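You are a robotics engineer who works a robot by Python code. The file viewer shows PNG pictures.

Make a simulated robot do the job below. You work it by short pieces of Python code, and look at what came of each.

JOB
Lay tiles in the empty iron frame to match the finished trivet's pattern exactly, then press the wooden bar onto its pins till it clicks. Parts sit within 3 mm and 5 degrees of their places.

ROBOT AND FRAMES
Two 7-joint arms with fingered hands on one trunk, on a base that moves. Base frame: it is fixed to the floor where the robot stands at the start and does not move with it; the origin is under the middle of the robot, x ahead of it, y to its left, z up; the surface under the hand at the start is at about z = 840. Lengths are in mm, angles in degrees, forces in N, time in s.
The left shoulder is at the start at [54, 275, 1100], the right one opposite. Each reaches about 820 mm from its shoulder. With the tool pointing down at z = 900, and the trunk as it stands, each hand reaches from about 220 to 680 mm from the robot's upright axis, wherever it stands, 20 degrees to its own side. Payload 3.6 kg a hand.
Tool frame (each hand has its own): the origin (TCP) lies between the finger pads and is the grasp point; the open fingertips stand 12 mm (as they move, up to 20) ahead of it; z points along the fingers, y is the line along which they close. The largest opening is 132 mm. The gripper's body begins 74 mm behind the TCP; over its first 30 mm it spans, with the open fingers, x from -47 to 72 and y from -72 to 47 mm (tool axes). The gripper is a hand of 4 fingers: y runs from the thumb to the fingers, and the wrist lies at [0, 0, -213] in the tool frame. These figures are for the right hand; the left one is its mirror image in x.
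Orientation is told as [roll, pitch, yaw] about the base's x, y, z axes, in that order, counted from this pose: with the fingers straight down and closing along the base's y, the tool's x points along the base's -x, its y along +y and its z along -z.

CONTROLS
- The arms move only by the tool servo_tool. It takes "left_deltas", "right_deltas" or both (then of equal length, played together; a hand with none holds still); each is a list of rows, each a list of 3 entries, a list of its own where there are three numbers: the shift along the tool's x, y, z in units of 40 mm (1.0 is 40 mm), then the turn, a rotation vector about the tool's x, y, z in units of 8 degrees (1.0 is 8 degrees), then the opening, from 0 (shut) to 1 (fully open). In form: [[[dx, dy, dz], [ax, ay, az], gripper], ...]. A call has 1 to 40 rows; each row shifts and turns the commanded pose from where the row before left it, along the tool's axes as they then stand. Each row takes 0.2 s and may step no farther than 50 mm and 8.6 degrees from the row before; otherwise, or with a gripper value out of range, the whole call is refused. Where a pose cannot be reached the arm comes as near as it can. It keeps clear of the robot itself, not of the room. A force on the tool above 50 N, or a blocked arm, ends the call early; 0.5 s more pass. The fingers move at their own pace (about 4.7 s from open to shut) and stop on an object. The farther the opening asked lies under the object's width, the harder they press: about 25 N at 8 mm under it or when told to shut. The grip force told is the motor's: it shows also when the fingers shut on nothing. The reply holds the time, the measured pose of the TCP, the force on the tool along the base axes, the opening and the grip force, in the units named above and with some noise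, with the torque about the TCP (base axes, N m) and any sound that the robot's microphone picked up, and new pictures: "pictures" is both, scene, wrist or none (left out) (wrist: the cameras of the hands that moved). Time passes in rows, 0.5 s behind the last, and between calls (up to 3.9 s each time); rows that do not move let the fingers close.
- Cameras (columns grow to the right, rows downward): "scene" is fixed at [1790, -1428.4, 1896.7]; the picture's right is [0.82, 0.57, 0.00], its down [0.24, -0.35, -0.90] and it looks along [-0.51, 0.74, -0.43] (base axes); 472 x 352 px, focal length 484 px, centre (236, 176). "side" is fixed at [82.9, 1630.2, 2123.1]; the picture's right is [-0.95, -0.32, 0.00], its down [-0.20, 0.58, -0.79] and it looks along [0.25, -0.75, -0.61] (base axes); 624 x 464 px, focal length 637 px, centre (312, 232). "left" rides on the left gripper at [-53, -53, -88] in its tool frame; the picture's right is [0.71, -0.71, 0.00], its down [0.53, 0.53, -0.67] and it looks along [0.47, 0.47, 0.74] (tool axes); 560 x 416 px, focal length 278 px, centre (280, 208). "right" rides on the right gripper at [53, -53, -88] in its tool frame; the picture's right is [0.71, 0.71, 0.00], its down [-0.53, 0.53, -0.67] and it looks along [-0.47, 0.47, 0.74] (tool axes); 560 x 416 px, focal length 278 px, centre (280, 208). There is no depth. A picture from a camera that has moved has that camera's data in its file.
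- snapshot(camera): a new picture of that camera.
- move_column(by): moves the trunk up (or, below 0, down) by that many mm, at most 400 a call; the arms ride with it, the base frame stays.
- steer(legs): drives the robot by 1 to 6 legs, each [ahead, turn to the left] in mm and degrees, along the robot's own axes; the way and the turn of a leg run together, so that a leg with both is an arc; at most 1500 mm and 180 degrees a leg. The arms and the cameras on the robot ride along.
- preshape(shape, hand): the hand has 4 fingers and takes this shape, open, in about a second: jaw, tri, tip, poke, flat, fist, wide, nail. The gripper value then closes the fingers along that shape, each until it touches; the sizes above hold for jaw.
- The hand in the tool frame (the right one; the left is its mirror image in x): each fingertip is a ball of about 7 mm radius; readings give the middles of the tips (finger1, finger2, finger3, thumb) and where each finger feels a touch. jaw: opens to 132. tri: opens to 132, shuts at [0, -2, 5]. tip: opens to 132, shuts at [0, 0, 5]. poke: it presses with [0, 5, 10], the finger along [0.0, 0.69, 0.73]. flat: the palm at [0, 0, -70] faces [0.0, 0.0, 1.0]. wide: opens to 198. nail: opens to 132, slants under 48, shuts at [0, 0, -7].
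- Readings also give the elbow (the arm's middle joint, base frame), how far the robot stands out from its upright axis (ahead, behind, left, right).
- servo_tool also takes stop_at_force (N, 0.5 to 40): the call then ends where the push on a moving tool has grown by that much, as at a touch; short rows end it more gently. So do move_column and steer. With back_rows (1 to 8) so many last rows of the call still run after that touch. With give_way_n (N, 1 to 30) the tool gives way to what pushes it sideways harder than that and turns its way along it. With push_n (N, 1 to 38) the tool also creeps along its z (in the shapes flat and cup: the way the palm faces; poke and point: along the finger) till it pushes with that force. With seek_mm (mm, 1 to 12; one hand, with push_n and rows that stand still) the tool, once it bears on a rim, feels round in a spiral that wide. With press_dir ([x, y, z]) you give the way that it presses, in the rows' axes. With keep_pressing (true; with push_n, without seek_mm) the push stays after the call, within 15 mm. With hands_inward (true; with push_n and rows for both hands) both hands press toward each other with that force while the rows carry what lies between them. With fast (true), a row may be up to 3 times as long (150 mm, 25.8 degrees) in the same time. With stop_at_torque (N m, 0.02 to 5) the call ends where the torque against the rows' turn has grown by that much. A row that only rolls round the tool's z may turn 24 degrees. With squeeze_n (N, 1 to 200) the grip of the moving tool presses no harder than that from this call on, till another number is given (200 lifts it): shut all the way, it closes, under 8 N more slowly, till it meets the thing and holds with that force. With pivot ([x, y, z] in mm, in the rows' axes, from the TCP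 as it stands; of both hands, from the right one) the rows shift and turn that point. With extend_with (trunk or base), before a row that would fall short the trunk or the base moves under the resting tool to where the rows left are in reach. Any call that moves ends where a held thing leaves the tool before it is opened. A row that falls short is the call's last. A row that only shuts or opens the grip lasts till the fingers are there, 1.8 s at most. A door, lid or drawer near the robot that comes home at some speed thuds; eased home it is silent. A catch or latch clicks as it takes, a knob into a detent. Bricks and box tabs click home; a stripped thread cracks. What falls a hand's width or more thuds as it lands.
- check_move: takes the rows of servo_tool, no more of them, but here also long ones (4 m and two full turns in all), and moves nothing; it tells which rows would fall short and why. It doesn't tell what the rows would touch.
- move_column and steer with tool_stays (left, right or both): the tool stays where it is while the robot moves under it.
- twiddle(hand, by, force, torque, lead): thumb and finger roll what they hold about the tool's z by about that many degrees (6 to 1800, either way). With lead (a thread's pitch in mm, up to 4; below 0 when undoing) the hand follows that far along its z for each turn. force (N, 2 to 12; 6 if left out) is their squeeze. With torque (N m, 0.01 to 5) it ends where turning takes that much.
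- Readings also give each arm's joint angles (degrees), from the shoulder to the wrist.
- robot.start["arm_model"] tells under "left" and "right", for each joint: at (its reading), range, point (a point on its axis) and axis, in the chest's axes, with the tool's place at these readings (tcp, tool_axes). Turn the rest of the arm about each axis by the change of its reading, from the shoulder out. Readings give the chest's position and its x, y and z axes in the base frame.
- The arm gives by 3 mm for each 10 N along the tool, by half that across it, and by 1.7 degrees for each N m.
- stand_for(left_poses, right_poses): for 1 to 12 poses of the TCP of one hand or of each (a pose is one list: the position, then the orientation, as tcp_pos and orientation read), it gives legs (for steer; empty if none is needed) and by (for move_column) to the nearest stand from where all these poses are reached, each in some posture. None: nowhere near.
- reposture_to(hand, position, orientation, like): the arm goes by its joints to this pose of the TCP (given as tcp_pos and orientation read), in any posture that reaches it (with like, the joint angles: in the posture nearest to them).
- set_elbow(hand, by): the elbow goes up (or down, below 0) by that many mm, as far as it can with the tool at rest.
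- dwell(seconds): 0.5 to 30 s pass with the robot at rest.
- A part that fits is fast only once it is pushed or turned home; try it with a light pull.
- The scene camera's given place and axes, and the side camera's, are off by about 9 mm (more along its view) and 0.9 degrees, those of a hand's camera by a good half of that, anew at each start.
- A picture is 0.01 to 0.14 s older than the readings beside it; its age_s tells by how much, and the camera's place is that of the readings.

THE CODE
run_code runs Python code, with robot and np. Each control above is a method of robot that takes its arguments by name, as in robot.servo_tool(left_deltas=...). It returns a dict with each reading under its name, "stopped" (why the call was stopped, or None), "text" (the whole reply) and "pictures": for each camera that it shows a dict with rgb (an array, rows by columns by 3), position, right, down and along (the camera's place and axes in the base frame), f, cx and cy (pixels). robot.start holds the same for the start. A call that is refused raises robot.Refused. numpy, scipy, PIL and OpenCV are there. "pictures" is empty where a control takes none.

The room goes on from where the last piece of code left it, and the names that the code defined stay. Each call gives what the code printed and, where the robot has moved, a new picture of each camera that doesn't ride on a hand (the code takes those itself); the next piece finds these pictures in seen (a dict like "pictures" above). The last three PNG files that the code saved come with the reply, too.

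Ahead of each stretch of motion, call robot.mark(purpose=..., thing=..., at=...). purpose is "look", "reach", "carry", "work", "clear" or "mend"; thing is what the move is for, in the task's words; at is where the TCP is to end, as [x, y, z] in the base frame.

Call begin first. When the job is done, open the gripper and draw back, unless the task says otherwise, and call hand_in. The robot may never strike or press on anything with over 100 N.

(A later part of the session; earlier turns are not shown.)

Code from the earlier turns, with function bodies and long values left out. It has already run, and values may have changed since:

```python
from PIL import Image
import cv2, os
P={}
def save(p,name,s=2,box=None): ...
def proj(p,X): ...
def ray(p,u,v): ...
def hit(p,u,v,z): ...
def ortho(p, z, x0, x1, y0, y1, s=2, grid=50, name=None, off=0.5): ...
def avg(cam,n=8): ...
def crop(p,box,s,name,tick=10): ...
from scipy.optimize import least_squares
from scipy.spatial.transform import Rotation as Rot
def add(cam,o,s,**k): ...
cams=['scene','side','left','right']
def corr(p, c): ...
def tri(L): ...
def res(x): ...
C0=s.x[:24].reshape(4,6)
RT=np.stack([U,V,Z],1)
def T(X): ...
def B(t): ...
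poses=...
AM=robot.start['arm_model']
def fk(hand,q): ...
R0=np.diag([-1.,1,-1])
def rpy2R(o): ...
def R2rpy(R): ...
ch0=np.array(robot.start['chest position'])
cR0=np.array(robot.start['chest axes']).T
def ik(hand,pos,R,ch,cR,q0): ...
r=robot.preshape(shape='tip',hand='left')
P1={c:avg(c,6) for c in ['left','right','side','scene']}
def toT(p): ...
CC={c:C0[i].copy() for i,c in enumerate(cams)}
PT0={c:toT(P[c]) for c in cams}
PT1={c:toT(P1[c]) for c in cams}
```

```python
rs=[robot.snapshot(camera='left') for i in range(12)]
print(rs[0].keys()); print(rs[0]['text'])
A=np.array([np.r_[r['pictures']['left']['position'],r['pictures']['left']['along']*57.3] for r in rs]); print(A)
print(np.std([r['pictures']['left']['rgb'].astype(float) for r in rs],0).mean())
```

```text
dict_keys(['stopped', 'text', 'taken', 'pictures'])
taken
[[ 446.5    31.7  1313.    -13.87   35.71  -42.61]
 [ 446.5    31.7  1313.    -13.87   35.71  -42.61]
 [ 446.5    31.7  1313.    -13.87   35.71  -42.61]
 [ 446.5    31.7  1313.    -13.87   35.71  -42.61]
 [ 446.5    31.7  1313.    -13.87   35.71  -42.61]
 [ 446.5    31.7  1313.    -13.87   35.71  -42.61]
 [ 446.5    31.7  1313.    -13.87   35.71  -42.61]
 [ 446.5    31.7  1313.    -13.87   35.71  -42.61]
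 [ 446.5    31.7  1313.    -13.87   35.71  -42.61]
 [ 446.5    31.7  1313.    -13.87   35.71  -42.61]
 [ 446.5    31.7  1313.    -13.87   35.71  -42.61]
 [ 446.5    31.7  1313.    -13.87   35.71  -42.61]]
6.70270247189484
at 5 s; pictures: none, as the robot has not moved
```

```python
from scipy.spatial.transform import Slerp
def RY(psi,tilt=None):
    R=Rot.from_euler('z',psi,degrees=True).as_matrix()@R0
    if tilt is not None: R=Rot.from_rotvec(np.radians(tilt)).as_matrix()@R
    return R
def meas(r): return T(r['left_tcp_pos']), RT.T@rpy2R(r['left_orientation'])
class St: pass
S=St(); S.r=r; S.p,S.R=meas(r); S.g=132.; S.log=[]
def rows_from(poses,p=None,R=None):
    p=S.p.copy() if p is None else p; R=S.R.copy() if R is None else R; rows=[]
    for (p2,R2,g) in poses:
        rows.append([list(map(float,R.T@(p2-p)/40)),list(map(float,np.degrees(Rot.from_matrix(R.T@R2).as_rotvec())/8)),float(np.clip(g/132,0,1))]); p,R=p2,R2
    return rows
def path(wps,R1=None,g=None,step=35,rstep=7,n=None,rspan=(0,1),smooth=2,ease=True):
    R1=S.R if R1 is None else R1; g=S.g if g is None else g
    pts=np.array([S.p]+[np.asarray(w,float) for w in wps])
    if len(pts)>2:
        out=[pts[0]]
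        for i in range(1,len(pts)-1):
            a,b,c=pts[i-1],pts[i],pts[i+1]
            la,lc=np.linalg.norm(a-b),np.linalg.norm(c-b)
            A_=b+(a-b)*min(.5,40/max(la,1e-6));C_=b+(c-b)*min(.5,40/max(lc,1e-6))
            out+=[(1-t)**2*A_+2*t*(1-t)*b+t*t*C_ for t in np.linspace(0,1,9)]
        pts=np.array(out+[pts[-1]])
    d=np.r_[0,np.cumsum(np.linalg.norm(np.diff(pts,axis=0),axis=1)+1e-9)]
    ang=np.degrees(Rot.from_matrix(S.R.T@R1).magnitude())
    k=1.35 if ease else 1
    if n is None: n=max(1,int(np.ceil(k*max(d[-1]/step,ang/rstep/(rspan[1]-rspan[0])))))
    t=np.arange(1,n+1)/n
    if ease and n>3:
        a=.25; s=np.where(t<a,t*t/(2*a),np.where(t<1-a,t-a/2,1-a-(1-t)**2/(2*a)))/(1-a)
    else: s=t
    sl=Slerp([0,1],Rot.from_matrix([S.R,R1]))
    return [(np.array([np.interp(si*d[-1],d,pts[:,j]) for j in range(3)]),sl(np.clip((si-rspan[0])/(rspan[1]-rspan[0]),0,1)).as_matrix(),g) for si in s]
def show(r):
    p,R=meas(r)
    print('t',r['t'],'tcp',p,'rpy',R2rpy(R),'| cmd',S.p,R2rpy(S.R),'F',T(r['left_contact_force']),'gap',r['left_finger_gap'],'grip',r['left_grasp_force'],'stop',r['stopped'])
    known=set(robot.start.keys())
    ex={k:v for k,v in r.items() if k not in known}
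    print('   tips',r['left_fingertips'][1],r['left_fingertips'][3],'q',r['left_joint angles'],ex if ex else '')
def run(poses,quiet=False,**kw):
    r=robot.servo_tool(left_deltas=rows_from(poses),**kw)
    S.r=r; S.p,S.R,S.g=poses[-1][0].copy(),poses[-1][1].copy(),poses[-1][2]
    if not quiet: show(r)
    S.log.append((S.p.copy(),S.R.copy(),r))
    return r
def hold(n=1,g=None): return [(S.p.copy(),S.R.copy(),S.g if g is None else g)]*n
pics=[]
def snapL(tag,n=6):
    p=toT(avg('left',n)); p['tag']=tag; p['r']=S.r; p['cmd']=(S.p.copy(),S.R.copy()); pics.append(p); return p
ps=path([[521,9.5,915]],RY(-90+1.5),g=72,step=45)
print(len(ps),robot.check_move(left_deltas=rows_from(ps))['text'])
```

```text
11 every row is in reach
left fingertips at the last pose, as now bent (base frame): [[511.0, 138.0, 924.0], [537.0, 253.0, 912.0], [431.0, 306.0, 924.0], [405.0, 191.0, 911.0]]
at 5 s; pictures: scene, side
```

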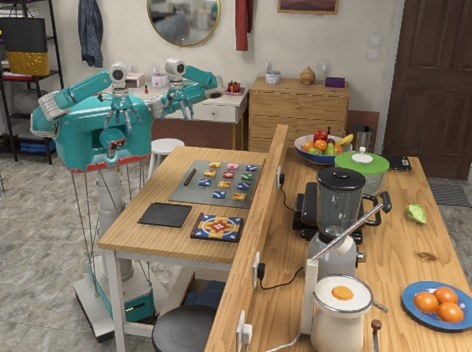

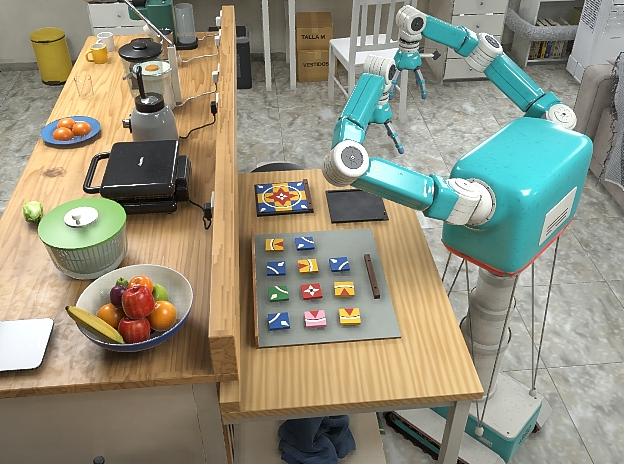

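```python
def mark(purpose,thing,at): robot.mark(purpose=purpose,thing=thing,at=[float(round(x,1)) for x in B(at)])
mark('reach','blue corner tile',[521,9.5,871])
r=run(ps); print(r['text'])
p=snapL('aboveB3'); save(p,'l.png')
ortho(corr(p,CC['left']),861.5,470,760,-50,280,3,grid=20,name='c.png');
```

```text
t 8.0 tcp [520.11   8.55 916.  ] rpy [  0.1   0.1 -88.8] | cmd [521.    9.5 915. ] [  0.    0.  -88.5] F [-0.1   0.26  1.  ] gap 72.1 grip 0.0 stop None
   tips [-0.1, 43.2, 5.3] [0.0, -43.2, 4.7] q [57.9, 91.2, -66.0, 128.4, -91.6, 75.4, -79.0] {"left joints allow a turn about the tool's z of": [90.0, -250.0]}
t: 8.0
left_tcp_pos: [470.9, 221.0, 916.0]
left_orientation: [0.1, 0.1, -64.6]
left_contact_force: [-0.2, 0.2, 1.0]
left_wrist_torque: [-0.02, 0.0, 0.0]
left_finger_gap: 72.1
left_grasp_force: 0.0
left_shape: tip
left_fingertips: [[-94.9, 1.1, -8.0], [-0.1, 43.2, 5.3], [94.7, -0.3, -7.8], [0.0, -43.2, 4.7]]
left_joint angles: [57.9, 91.2, -66.0, 128.4, -91.6, 75.4, -79.0]
left_elbow: [374.0, 482.7, 1206.1]
right_tcp_pos: [400.0, -198.0, 1255.8]
right_orientation: [0.0, 0.1, -23.8]
right_contact_force: [0.3, 0.0, 0.6]
right_wrist_torque: [-0.04, 0.01, 0.0]
right_finger_gap: 131.8
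right_grasp_force: 0.0
right_shape: jaw
right_fingertips: [[71.5, 0.7, 5.3], [0.4, 72.0, 4.8], [-72.1, 0.3, 5.5], [-0.2, -73.0, 5.4]]
right_joint angles: [117.3, 28.7, -61.2, 62.4, 109.7, -115.1, -23.2]
right_elbow: [188.3, -351.5, 1336.0]
left joints allow a turn about the tool's z of: [90.0, -250.0]
trunk travel left (down, up): [-435.0, 241.0]
robot x, y, heading: [11.2, 18.4, -24.0]
stands out: [525.0, 258.0, 647.0, 347.0]
chest position: [13.8, 15.6, 1158.6]
chest axes: [[0.9138, -0.4053, -0.026], [0.4055, 0.9141, -0.0001], [0.0238, -0.0105, 0.9997]]
at 8 s; pictures: scene, side, l.png, c.png
```

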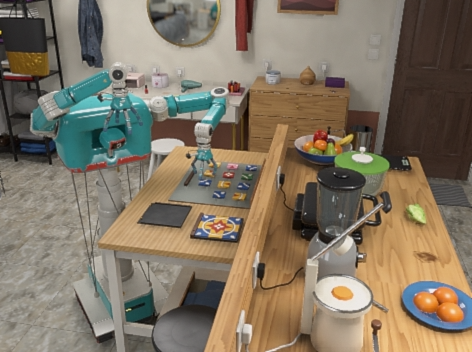

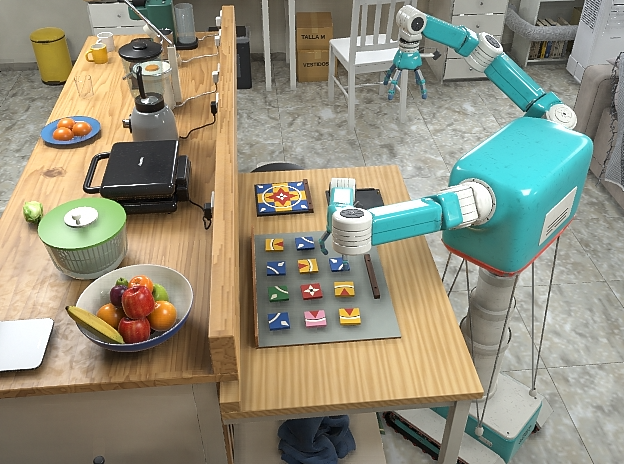

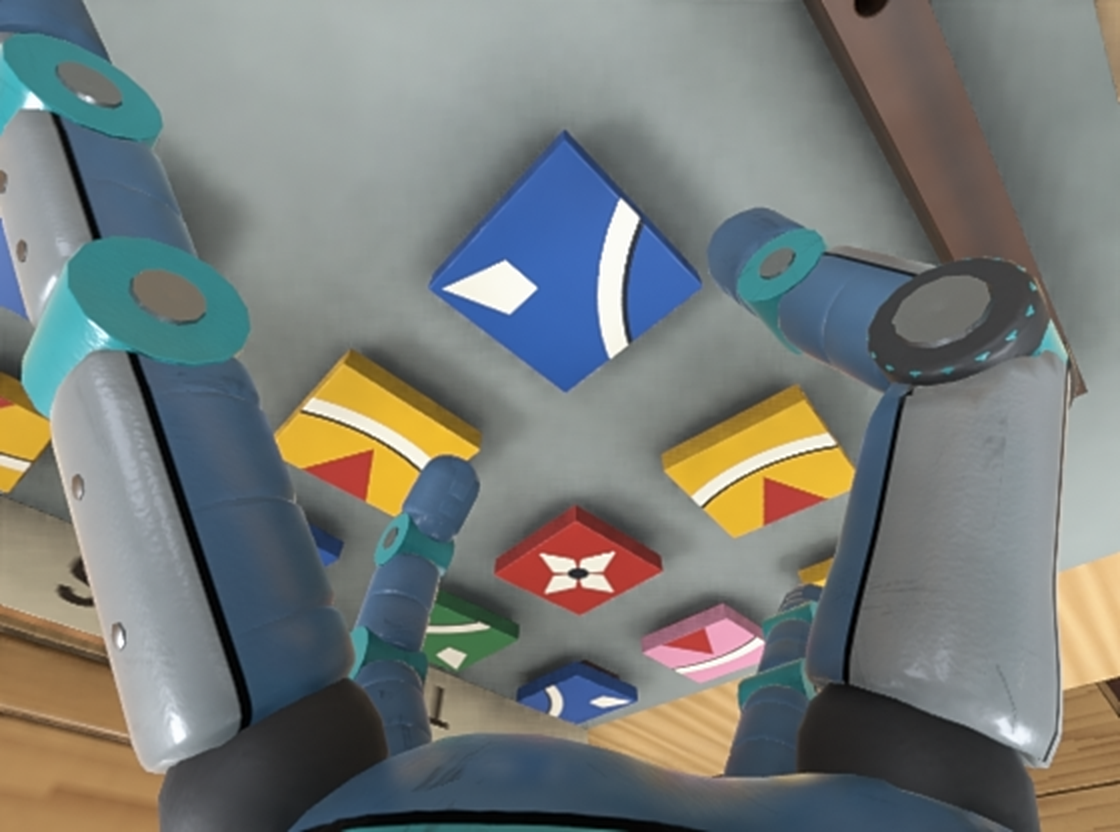

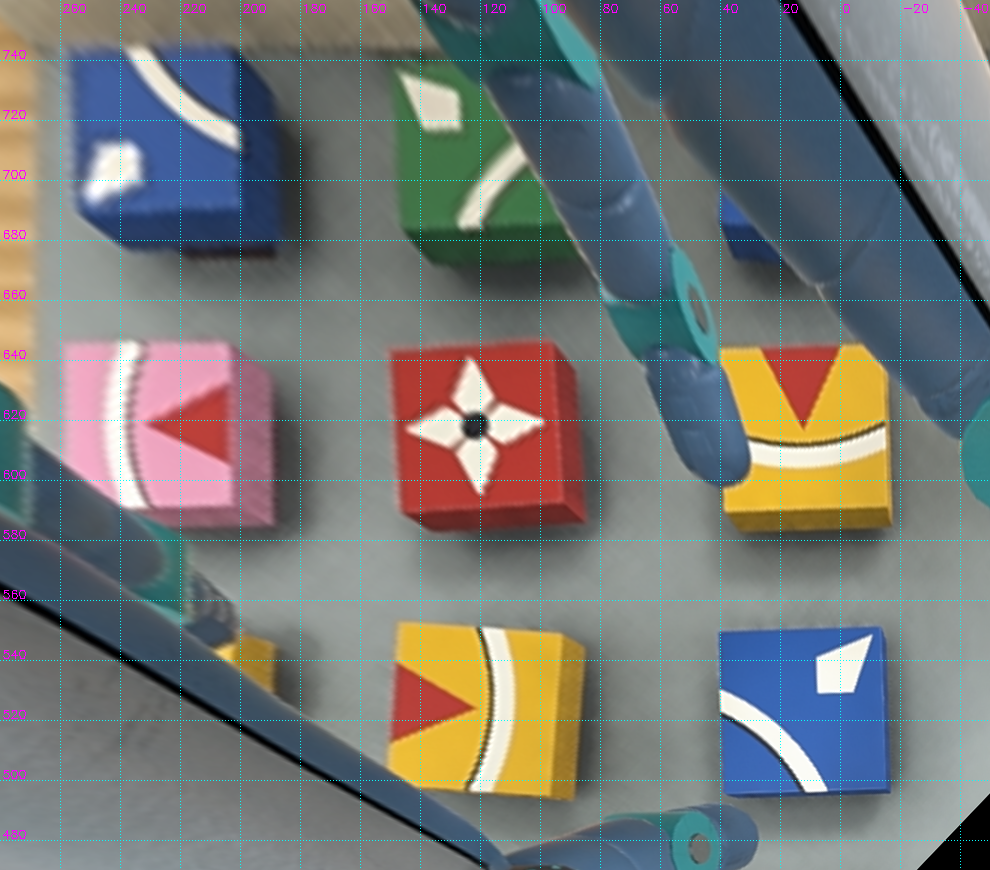

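```python
from scipy.ndimage import map_coordinates, gaussian_filter
def polymask(polys,shape=(416,560),s=2,dil=5):
    m=np.zeros(shape,np.uint8)
    for pl in polys: cv2.fillPoly(m,[np.round(np.array(pl)/s).astype(np.int32)],1)
    return cv2.dilate(m,np.ones((2*dil+1,2*dil+1),np.uint8))>0
bottom=[(150,832),(160,760),(350,670),(430,735),(720,770),(810,675),(1060,750),(1060,832)]
thumb_open=[(865,130),(900,70),(970,65),(1030,180),(1085,380),(1062,770),(805,690),(870,420),(870,330),(890,200)]
f2_open=[(345,540),(370,505),(412,520),(432,750),(350,750)]
sideL_tip=[(0,0),(85,0),(162,110),(195,245),(250,310),(235,350),(300,490),(360,680),(150,775),(20,380),(0,200)]
sideR_tip=[(780,585),(825,575),(820,780),(722,780),(738,680)]
M_l0=polymask([bottom,thumb_open,f2_open,[(160,120),(210,62),(280,85),(297,140),(278,260),(297,320),(365,680),(150,765),(85,380)],[(725,520),(780,508),(822,690),(800,780),(715,780)]])
M_l1=polymask([bottom,thumb_open,f2_open,[(0,0),(120,0),(158,110),(225,310),(350,680),(140,780),(0,420)],sideR_tip])
M_r=polymask([[(70,832),(110,740),(330,660),(410,740),(590,700),(700,740),(770,660),(960,740),(960,832)],[(125,120),(180,55),(250,80),(268,140),(243,260),(262,320),(245,390),(328,660),(95,745),(58,340)],[(335,510),(390,500),(405,750),(320,750)],[(708,500),(762,505),(780,700),(698,740)],[(825,130),(870,62),(930,65),(990,220),(1030,360),(1005,420),(965,735),(760,665),(835,360)]])
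thumb_mid=[(868,340),(905,275),(1000,255),(1045,300),(1078,380),(1062,770),(805,690),(885,395)]
M_72=polymask([bottom,sideL_tip,sideR_tip,thumb_mid,[(706,245),(725,212),(770,204),(828,240),(935,265),(890,395),(795,358),(712,280)],[(430,455),(470,455),(482,490),(455,560),(428,660),(432,750),(350,750),(350,640),(378,530)]],dil=3)
def rot2(a):
    a=np.radians(a); return np.array([[np.cos(a),-np.sin(a)],[np.sin(a),np.cos(a)]])
G=dict(S=55.,t=8.,zt=861.5,Ro=68.6,Pc=55.,pa=24.5,pb=19.5,pc=6.3,pd=6.,tw=13.3,ta=0.3,sa=24.,sb=8.5,sc=6.,zd=0.1)
kinds={'B1':('B',0),'B3':('B',-90),'B2':('B',180),'B4':('B',90),'G':('B',0),'Y1':('Y',0),'Y2':('Y',180),'Y3':('Y',-90),'Y4':('Y',90),'K':('Y',90),'red':('R',0)}
init={'Y1':(711,-100,-3),'B2':(711,9,-3),'G':(711,119,2.5),'B4':(716,228,3),'B1':(615,-101,2),'Y2':(616,9.5,1.5),'red':(616,119,3.5),'K':(617,229,1.5),'B3':(521,9.5,1.5),'Y3':(522,120,-3),'Y4':(522,229,-3)}
for k,v in init.items(): G[k+'u'],G[k+'v'],G[k+'a']=map(float,v)
def tile_edges(G,kind):
    # canonical: blue petal toward (+,+); yellow apex toward +x. returns (a,b,type,side)
    h=G['S']/2; E=[]; zd=G['zd']
    cs=[(h,-h),(h,h),(-h,h),(-h,-h)]
    for i in range(4):
        a,b=cs[i],cs[(i+1)%4]
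        E.append(((*a,0),(*b,0),'top',i)); E.append(((*a,-G['t']),(*b,-G['t']),'bot',i))
    def poly(pl,closed=True):
        for i in range(len(pl)-(0 if closed else 1)): E.append(((*pl[i],zd),(*pl[(i+1)%len(pl)],zd),'pat',-1))
    if kind=='B':
        poly([(G['pa'],G['pa']),(G['pc'],G['pb']),(G['pd'],G['pd']),(G['pb'],G['pc'])])
        c=np.array([-G['Pc'],-G['Pc']]);an=np.linspace(27,63,9)
    elif kind=='Y':
        poly([(-h,-G['tw']),(G['ta'],0),(-h,G['tw'])],False)
        c=np.array([-G['Pc'],0]);an=np.linspace(-20,20,9)
    else:
        for a in [0,90,180,270]: poly([rot2(a)@x for x in [(G['sb'],-G['sc']),(G['sa'],0),(G['sb'],G['sc'])]],False)
        an=[]
    for a in an:
        d=rot2(a)@[1,0];tg=rot2(a)@[0,1];m=c+G['Ro']*d
        E.append(((*(m-tg*.5),zd),(*(m+tg*.5),zd),'pt',-1))
    return E
def tile_pose(G,k): return np.array([G[k+'u'],G[k+'v'],G['zt']]),Rot.from_euler('z',G[k+'a']+kinds[k][1],degrees=True).as_matrix()
def place(E,pos,R): return np.array([[e[0],e[1]] for e in E],float)@R.T+pos
def tile_vis(p,E,W,R,minw=3.5):
    sel=[]
    for j,e in enumerate(E):
        if e[2] in('pat','pt'): sel.append(j); continue
        i=e[3]; n=R@np.array([[1,0,0],[0,1,0],[-1,0,0],[0,-1,0]][i]); mt=W[2*i].mean(0); facing=(p['position']-mt)@n>0
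        a,b=proj(p,W[2*i]); d=(b-a)/np.linalg.norm(b-a); x=proj(p,W[2*i+1].mean(0))-a; w=abs(d[0]*x[1]-d[1]*x[0])
        if e[2]=='top' and (not facing or w>5): sel.append(j)
        if e[2]=='bot' and facing and w>minw: sel.append(j)
    return sel
def find_edge(p,seg,mask,w=2.5,pt=False,sp=4,thr=8,pol=0):
    if ((seg-p['position'])@p['along']).min()<10: return []
    a,b=proj(p,seg); L=np.linalg.norm(b-a); d=(b-a)/L; n=np.array([-d[1],d[0]])
    if pt: ss=[L/2]
    elif L<7: return []
    else:
        m=max(1,min(200,int((L-5)/sp))); ss=2.5+(np.arange(m)+.5)*(L-5)/m
    img=p['rgb']; H,Wd=img.shape[:2]; out=[]
    ts=np.arange(-w-1,w+1.01,.25); tg=np.array([-1,0,1.])
    for s in ss:
        c=a+d*s
        if not(5<c[0]<Wd-5 and 5<c[1]<H-5): continue
        if mask is not None and mask[int(c[1]),int(c[0])]: continue
        xy=c+ts[:,None,None]*n+tg[None,:,None]*d-0.5
        pr=cv2.remap(p['f32'],xy[...,0].astype(np.float32),xy[...,1].astype(np.float32),cv2.INTER_CUBIC).mean(1)
        dg=pr[4:]-pr[:-4]; lum=dg@[.3,.59,.11]
        g=np.sqrt(lum**2+0.15*((dg-lum[:,None])**2).sum(1)); tt=ts[2:-2]
        if pol: g=g*(np.sign(lum)==pol)
        i=np.argmax(g)
        if i<2 or i>len(g)-3 or g[i]<thr: continue
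        co=np.polyfit(tt[i-2:i+3]-tt[i],g[i-2:i+3],2); t0=tt[i]+np.clip(-co[1]/(2*co[0]),-.3,.3)
        out.append((*(c+n*t0),np.sign(lum[i])))
    return out
def prep(p):
    if 'f32' not in p: p['f32']=np.asarray(p['rgb'],np.float32)
    return p
def line_res(p,segs,pts):
    uv=proj(p,segs); d=uv[:,1]-uv[:,0]; d/=np.linalg.norm(d,axis=1)[:,None]; x=pts[:,:2]-uv[:,0]
    return -d[:,1]*x[:,0]+d[:,0]*x[:,1]
views=[dict(p=prep(PT0['left']),cam='left',mask=M_l0),dict(p=prep(PT1['left']),cam='left',mask=M_l1),dict(p=prep(pics[0]),cam='left',mask=M_72),
       dict(p=prep(PT0['right']),cam='right',mask=M_r),dict(p=prep(PT1['right']),cam='right',mask=M_r),dict(p=prep(PT1['side']),cam='side',mask=None)]
for v in views: v['objs']=list(kinds); v['d']=np.zeros(6)
for c in cams: G['bias'+c]=0.
def vcam(v,CC_=None,d=None): return corr(corr(v['p'],(CC_ or CC)[v['cam']]),v['d'] if d is None else d)
OBJ={}
def obj_segs(G,k):
    if k in OBJ: return OBJ[k][0](G)
    return place(tile_edges(G,kinds[k][0]),*tile_pose(G,k))
def detect(v,w):
    q=vcam(v); v['m']={}
    for k in v['objs']:
        W=obj_segs(G,k)
        if k in OBJ: sel=OBJ[k][1](G,q,W); ispt=lambda j:False
        else:
            E=tile_edges(G,kinds[k][0]); sel=tile_vis(q,E,W,tile_pose(G,k)[1]); ispt=lambda j:E[j][2]=='pt'
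        L=[(j,*x) for j in sel for x in find_edge(q,W[j],v['mask'],w,ispt(j))]
        if L: v['m'][k]=np.array(L)
PRI={'zd':(0.1,.1),'Pc':(55,1),'biasleft':(0,.1),'biasright':(0,.1),'biasside':(0,.1),'biasscene':(0,.1)}
def BA(vs,keys=None,fitcam=('left','right','side'),sig=0.35,dpri=(.3,.3,.3,.07,.07,.07)):
    keys=list(G) if keys is None else keys; nk=len(keys); nc=len(fitcam)
    x0=np.r_[[G[k] for k in keys],np.ravel([CC[c] for c in fitcam]),np.ravel([v['d'] for v in vs])]
    def unpack(x):
        g=dict(G); g.update(zip(keys,x[:nk])); cc=dict(CC); cc.update(zip(fitcam,x[nk:nk+6*nc].reshape(-1,6))); return g,cc,x[nk+6*nc:].reshape(-1,6)
    cache={}
    def f(x):
        g,cc,D=unpack(x); r=[]; key=x[:nk].tobytes()
        if key not in cache:
            if len(cache)>300: cache.clear()
            cache[key]={k:obj_segs(g,k) for k in set(k for v in vs for k in v['m'])}
        W=cache[key]
        for v,d in zip(vs,D):
            if not v['m']: continue
            q=vcam(v,cc,d); sg=np.concatenate([W[k][m[:,0].astype(int)] for k,m in v['m'].items()]); m=np.concatenate(list(v['m'].values()))
            e=(line_res(q,sg,m[:,1:3])-g['bias'+v['cam']]*m[:,3]); v['e']=e; e=e/sig
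            r.append(np.sign(e)*np.sqrt(np.log1p(e*e)))
        r.append([(g[k]-PRI[k][0])/PRI[k][1] if k in PRI else (g[k]-G[k])/20 for k in keys])
        for c in fitcam: r.append(cc[c]/(np.array([6,6,10,.6,.6,.6])*(1 if c=='side' else .55)))
        r.append((D/np.array(dpri)).ravel())
        return np.concatenate(r)
    s=least_squares(f,x0,max_nfev=12,x_scale='jac'); f(s.x)
    g,cc,D=unpack(s.x); G.update(g); CC.update(cc)
    for v,d in zip(vs,D): v['d']=d
    sd=np.sqrt(np.diag(np.linalg.inv(s.jac.T@s.jac)))
    return dict(zip(keys,sd[:nk])),sd[nk:nk+6*nc].reshape(-1,6)
def overlay(v,name,s=2):
    im=cv2.resize(np.clip(v['p']['rgb'],0,255).astype(np.uint8),None,fx=s,fy=s,interpolation=cv2.INTER_CUBIC); q=vcam(v)
    for k,m in v['m'].items():
        W=obj_segs(G,k)
        for j in set(m[:,0].astype(int)):
            a,b=np.round((proj(q,W[j])*s-.5)*16).astype(int); cv2.line(im,tuple(map(int,a)),tuple(map(int,b)),(0,255,0),1,cv2.LINE_AA,4)
        for x in m: im[int(x[2]*s),int(x[1]*s)]=(255,0,255)
    Image.fromarray(im).save(name)
import time; t0=time.time()
# rough start for the close view
q=vcam(views[2]); Rq=np.stack([q['right'],q['down'],q['along']],1); views[2]['d'][:3]=Rq.T@np.array([-2,-2.8,0])
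for w in [3,2,1.5]:
    for v in views: detect(v,w)
    sd,sdc=BA(views)
print(time.time()-t0)
for v in views: print(v['cam'],len(v['e']),np.median(abs(v['e'])),v['d'])
print({k:(round(G[k],2),round(sd[k],2)) for k in G}); print(CC,sdc)
overlay(views[2],'a.png');overlay(views[1],'b.png')
```

```text
6.410228967666626
left 116 0.06304917674255839 [ 0.03 -0.06  0.05 -0.    0.02 -0.02]
left 198 0.07443513061390783 [ 0.05  0.09  0.03 -0.02  0.02  0.02]
left 409 0.055755913313575545 [-0.11 -0.05 -0.08  0.02 -0.05 -0.01]
right 86 0.06857513690896137 [-0.11 -0.    0.05 -0.02 -0.04  0.01]
right 72 0.07840451705469323 [ 0.13  0.02 -0.06  0.    0.05 -0.  ]
side 133 0.43168922971999013 [ 0.01  0.02 -0.02 -0.   -0.   -0.  ]
{'S': (np.float64(54.84), np.float64(0.12)), 't': (np.float64(8.37), np.float64(0.07)), 'zt': (np.float64(861.64), np.float64(2.91)), 'Ro': (np.float64(68.4), np.float64(0.32)), 'Pc': (np.float64(54.9), np.float64(0.27)), 'pa': (np.float64(24.49), np.float64(0.23)), 'pb': (np.float64(17.44), np.float64(0.16)), 'pc': (np.float64(5.45), np.float64(0.21)), 'pd': (np.float64(5.44), np.float64(0.21)), 'tw': (np.float64(14.03), np.float64(0.14)), 'ta': (np.float64(1.29), np.float64(0.27)), 'sa': (np.float64(23.35), np.float64(0.68)), 'sb': (np.float64(8.97), np.float64(18.0)), 'sc': (np.float64(6.97), np.float64(8.73)), 'zd': (np.float64(0.27), np.float64(0.05)), 'Y1u': (np.float64(715.57), np.float64(0.98)), 'Y1v': (np.float64(-102.19), np.float64(1.08)), 'Y1a': (np.float64(-3.33), np.float64(0.81)), 'B2u': (np.float64(716.0), np.float64(0.92)), 'B2v': (np.float64(8.31), np.float64(1.14)), 'B2a': (np.float64(-2.83), np.float64(0.64)), 'Gu': (np.float64(716.42), np.float64(0.96)), 'Gv': (np.float64(118.46), np.float64(1.21)), 'Ga': (np.float64(2.81), np.float64(0.5)),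 'B4u': (np.float64(721.36), np.float64(1.08)), 'B4v': (np.float64(226.92), np.float64(1.35)), 'B4a': (np.float64(2.81), np.float64(0.31)), 'B1u': (np.float64(620.55), np.float64(0.83)), 'B1v': (np.float64(-101.66), np.float64(0.86)), 'B1a': (np.float64(1.85), np.float64(0.36)), 'Y2u': (np.float64(620.85), np.float64(0.79)), 'Y2v': (np.float64(8.52), np.float64(0.9)), 'Y2a': (np.float64(1.76), np.float64(0.23)), 'redu': (np.float64(621.22), np.float64(0.86)), 'redv': (np.float64(118.56), np.float64(0.98)), 'reda': (np.float64(3.77), np.float64(0.24)), 'Ku': (np.float64(621.7), np.float64(1.02)), 'Kv': (np.float64(228.89), np.float64(1.12)), 'Ka': (np.float64(0.86), np.float64(0.46)), 'B3u': (np.float64(525.72), np.float64(0.72)), 'B3v': (np.float64(9.04), np.float64(0.73)), 'B3a': (np.float64(1.68), np.float64(0.19)), 'Y3u': (np.float64(526.11), np.float64(0.81)), 'Y3v': (np.float64(119.12), np.float64(0.81)), 'Y3a': (np.float64(-4.26), np.float64(0.21)), 'Y4u': (np.float64(526.56), np.float64(0.99)), 'Y4v': (np.float64(229.31), np.float64(0.96)), 'Y4a': (np.float64(-3.18), np.float64(0.44)), 'biasscene': (np.float64(-0.0), np.float64(0.1)), 'biasside': (np.float64(-0.37), np.float64(0.05)), 'biasleft': (np.float64(-0.14), np.float64(0.02)), 'biasright': (np.float64(-0.16), np.float64(0.03))}
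{'scene': array([-0.64,  1.77, -7.75, -0.11,  0.03, -0.44]), 'side': array([  3.37,   9.02, -18.97,  -0.22,  -0.28,  -0.19]), 'left': array([-3.58, -0.9 , -0.21,  0.04, -0.17, -0.09]), 'right': array([ 1.77,  2.11, -0.28, -0.33,  0.05,  0.07])} [[0.68 1.92 2.22 0.07 0.1  0.13]
 [1.05 2.03 2.31 0.12 0.13 0.12]
 [4.81 4.32 5.17 0.14 0.16 0.2 ]]
at 8 s; pictures: a.png, b.png
```

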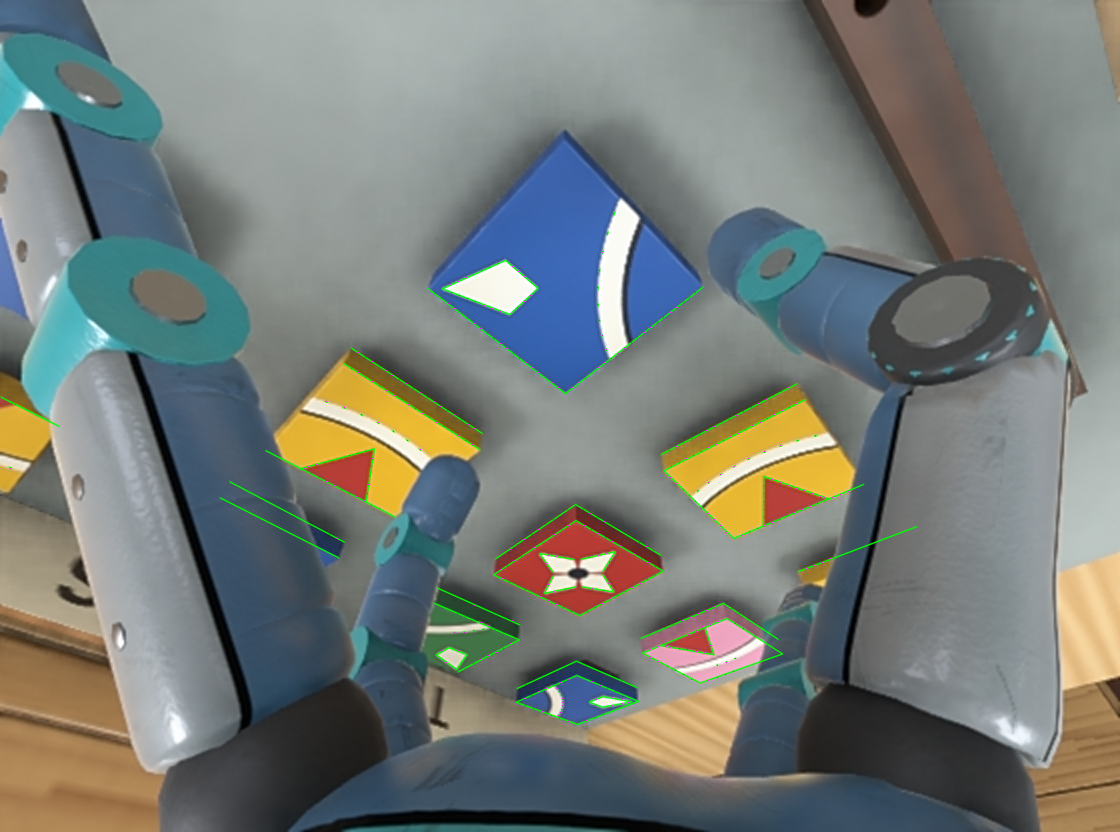

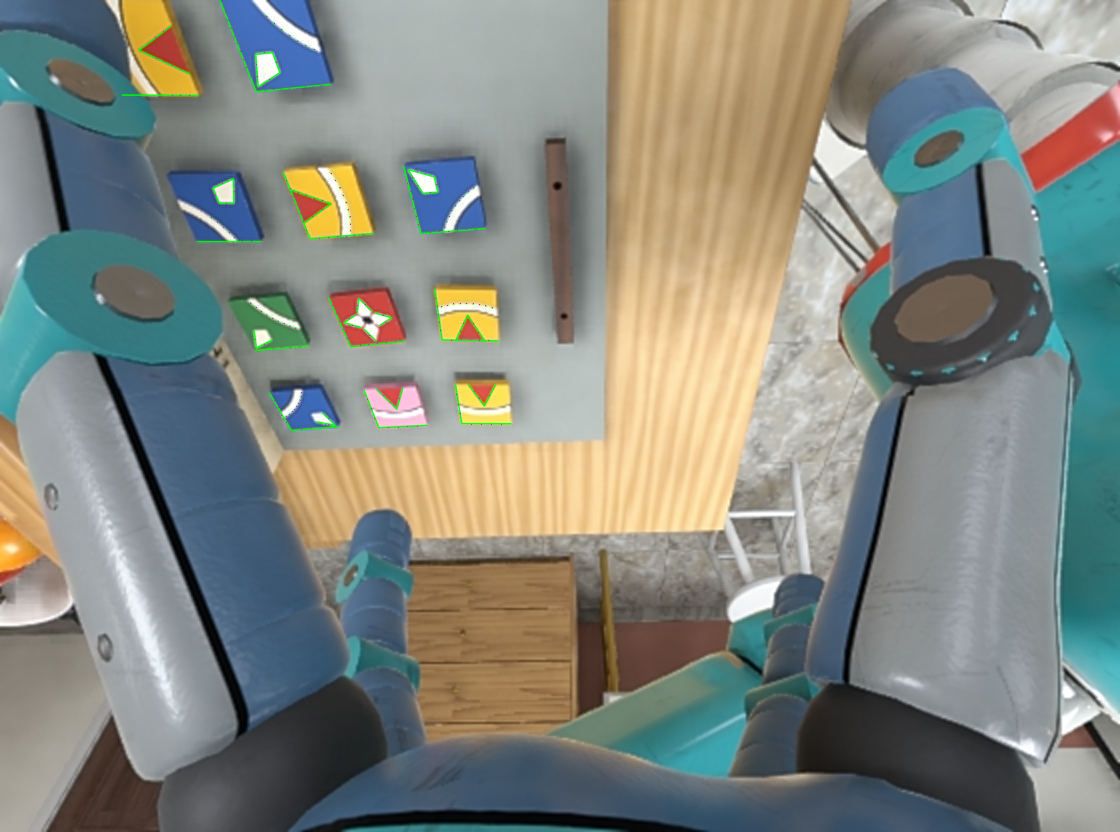

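```python
def draw_tips(p,q,r,box,s,name=None,rad=7):
    im=crop(p,box,s,None,tick=0); pos,R=meas(r)
    for tp in r['left_fingertips']:
        c=pos+R@np.array(tp); d=c-q['position']; D=np.linalg.norm(d); d/=D; a=np.cross(d,[0,0,1.]);a/=np.linalg.norm(a);b=np.cross(d,a)
        ring=np.array([c+rad*(np.cos(t)*a+np.sin(t)*b) for t in np.linspace(0,6.283,40)])
        uv=(proj(q,ring)-box[:2])*s
        cv2.polylines(im,[np.round(uv).astype(np.int32)],True,(255,0,0),1); cc=(proj(q,c)-box[:2])*s; cv2.circle(im,(int(cc[0]),int(cc[1])),2,(255,0,0),-1)
    if name: Image.fromarray(im).save(name)
    return im
draw_tips(pics[0],corr(pics[0],CC['left']),pics[0]['r'],(160,80,460,310),4,'a.png')
draw_tips(PT0['left'],corr(PT0['left'],CC['left']),robot.start,(60,10,520,320),3,'b.png')
G.update(Fu=428.5,Fv=-308.,Fa=0.,Fw=83.6,Fo=90.5,Fzr=849.,Fzf=844.5,Fn=101.,Fe=84.)
def frame_segs(G):
    w,o,zr,zf,n,e=G['Fw'],G['Fo'],G['Fzr'],G['Fzf'],G['Fn'],G['Fe']
    E=[((o,-o,zr),(o,o,zr)),((o,o,zr),(-e,o,zr)),((-e,-o,zr),(o,-o,zr)),
       ((w,-w,zr),(w,w,zr)),((w,w,zr),(-e,w,zr)),((-e,-w,zr),(w,-w,zr)),
       ((w,-w,zf),(w,w,zf)),((w,w,zf),(-e,w,zf)),((-e,-w,zf),(w,-w,zf))]
    return place(E,np.array([G['Fu'],G['Fv'],0]),Rot.from_euler('z',G['Fa'],degrees=True).as_matrix())
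def frame_vis(G,q,W):
    sel=[]; N=np.array([[1,0,0],[0,1,0],[0,-1,0]])
    for i in range(3):
        if (q['position']-W[i].mean(0))@N[i]<0: sel.append(i)
        if (q['position']-W[3+i].mean(0))@N[i]<0:
            a,b=proj(q,W[3+i]); d=(b-a)/np.linalg.norm(b-a); x=proj(q,W[6+i].mean(0))-a
            if abs(d[0]*x[1]-d[1]*x[0])>3: sel+=[3+i,6+i]
    return sel
OBJ['frame']=(frame_segs,frame_vis)
ortho(vcam(views[4]),849,310,540,-420,-190,4.5,grid=10,name='c.png');
```

```text
at 8 s; pictures: a.png, b.png, c.png
```

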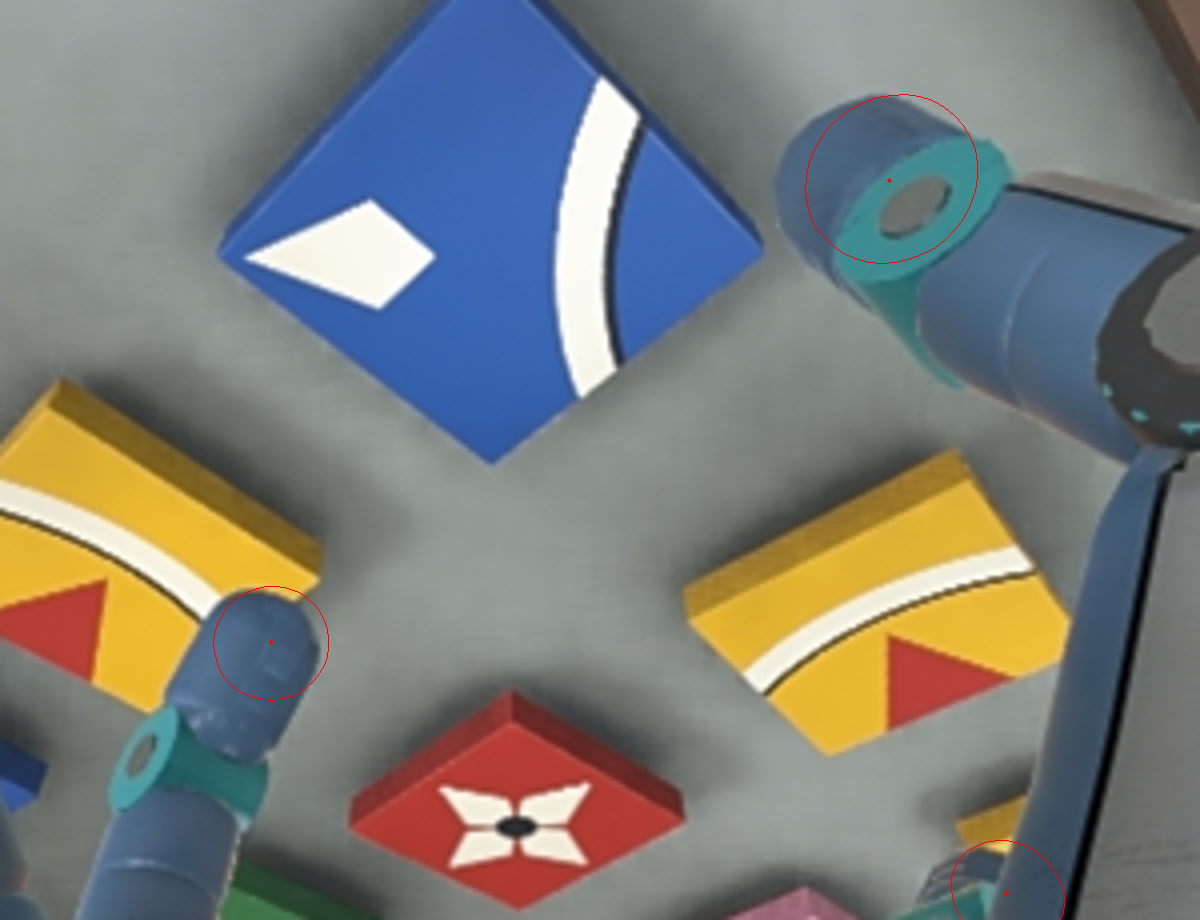

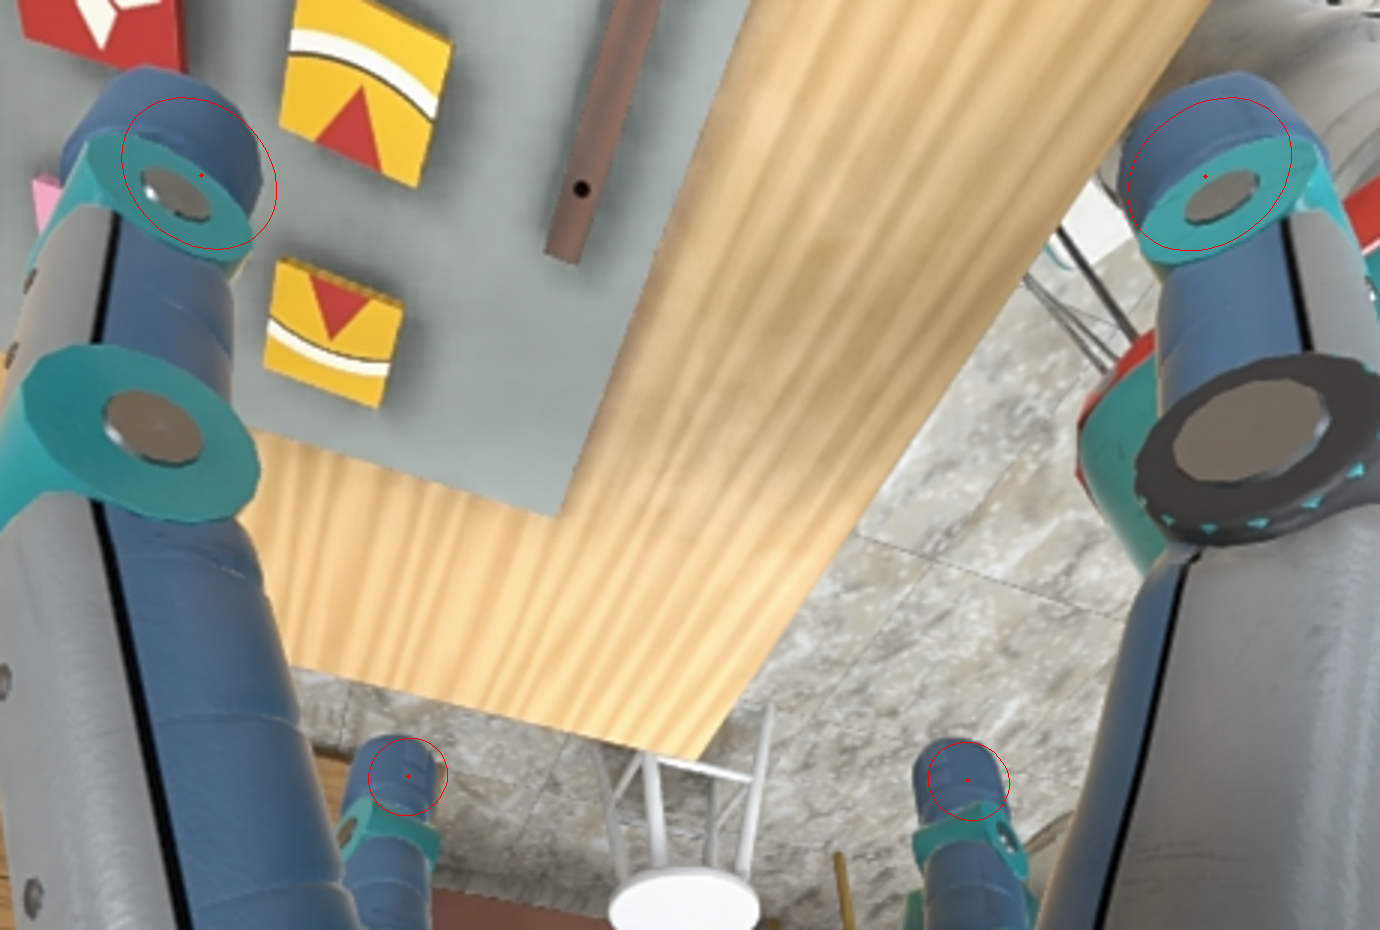

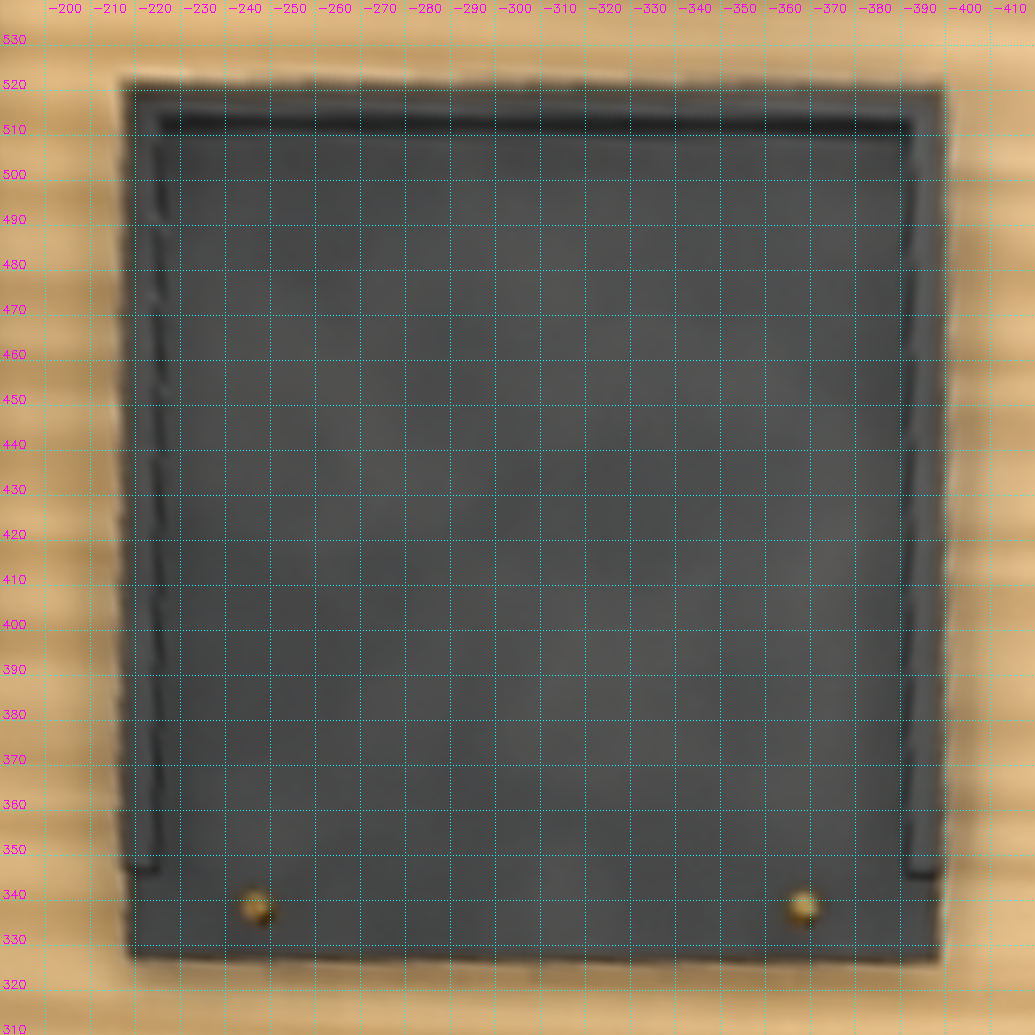

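```python
pm,Rm=meas(S.r); pc=pics[0]
print('mount',Rm.T@(pc['position']-pm),Rm.T@pc['along']*100,Rm.T@pc['right']*100)
# re-base my copy of the commanded pose on the readings
S.p=pm.copy(); S.R=RY(-88.7)
r=run(path([[G['B3u'],G['B3v'],880],[G['B3u'],G['B3v'],863]],RY(-90+G['B3a']),g=66,step=18),stop_at_force=5,pictures='wrist')
pm,Rm=meas(r); pc=toT(r['pictures']['left'])
print('mount',Rm.T@(pc['position']-pm),Rm.T@pc['along']*100,Rm.T@pc['right']*100)
p=snapL('atB3'); save(p,'l.png'); print(p['position']-pc['position'])
```

```text
mount [-52.23 -50.63 -86.68] [47.44 47.15 74.34] [ 70.57 -70.86  -0.09]
t 10.5 tcp [526.13   9.02 863.7 ] rpy [  0.1   0.3 -88.2] | cmd [525.72   9.04 863.  ] [  0.     0.   -88.32] F [ 1.27 -0.35 -0.3 ] gap 65.6 grip 0.0 stop None
   tips [-0.5, 39.6, 4.9] [-0.1, -39.4, 5.1] q [52.7, 87.0, -69.0, 125.0, -98.9, 71.0, -78.3] {"left joints allow a turn about the tool's z of": [90.0, -250.0]}
mount [-53.33 -52.45 -87.57] [47.23 47.22 74.43] [ 70.74 -70.68  -0.04]
[0. 0. 0.]
at 11 s; pictures: scene, side, l.png
```

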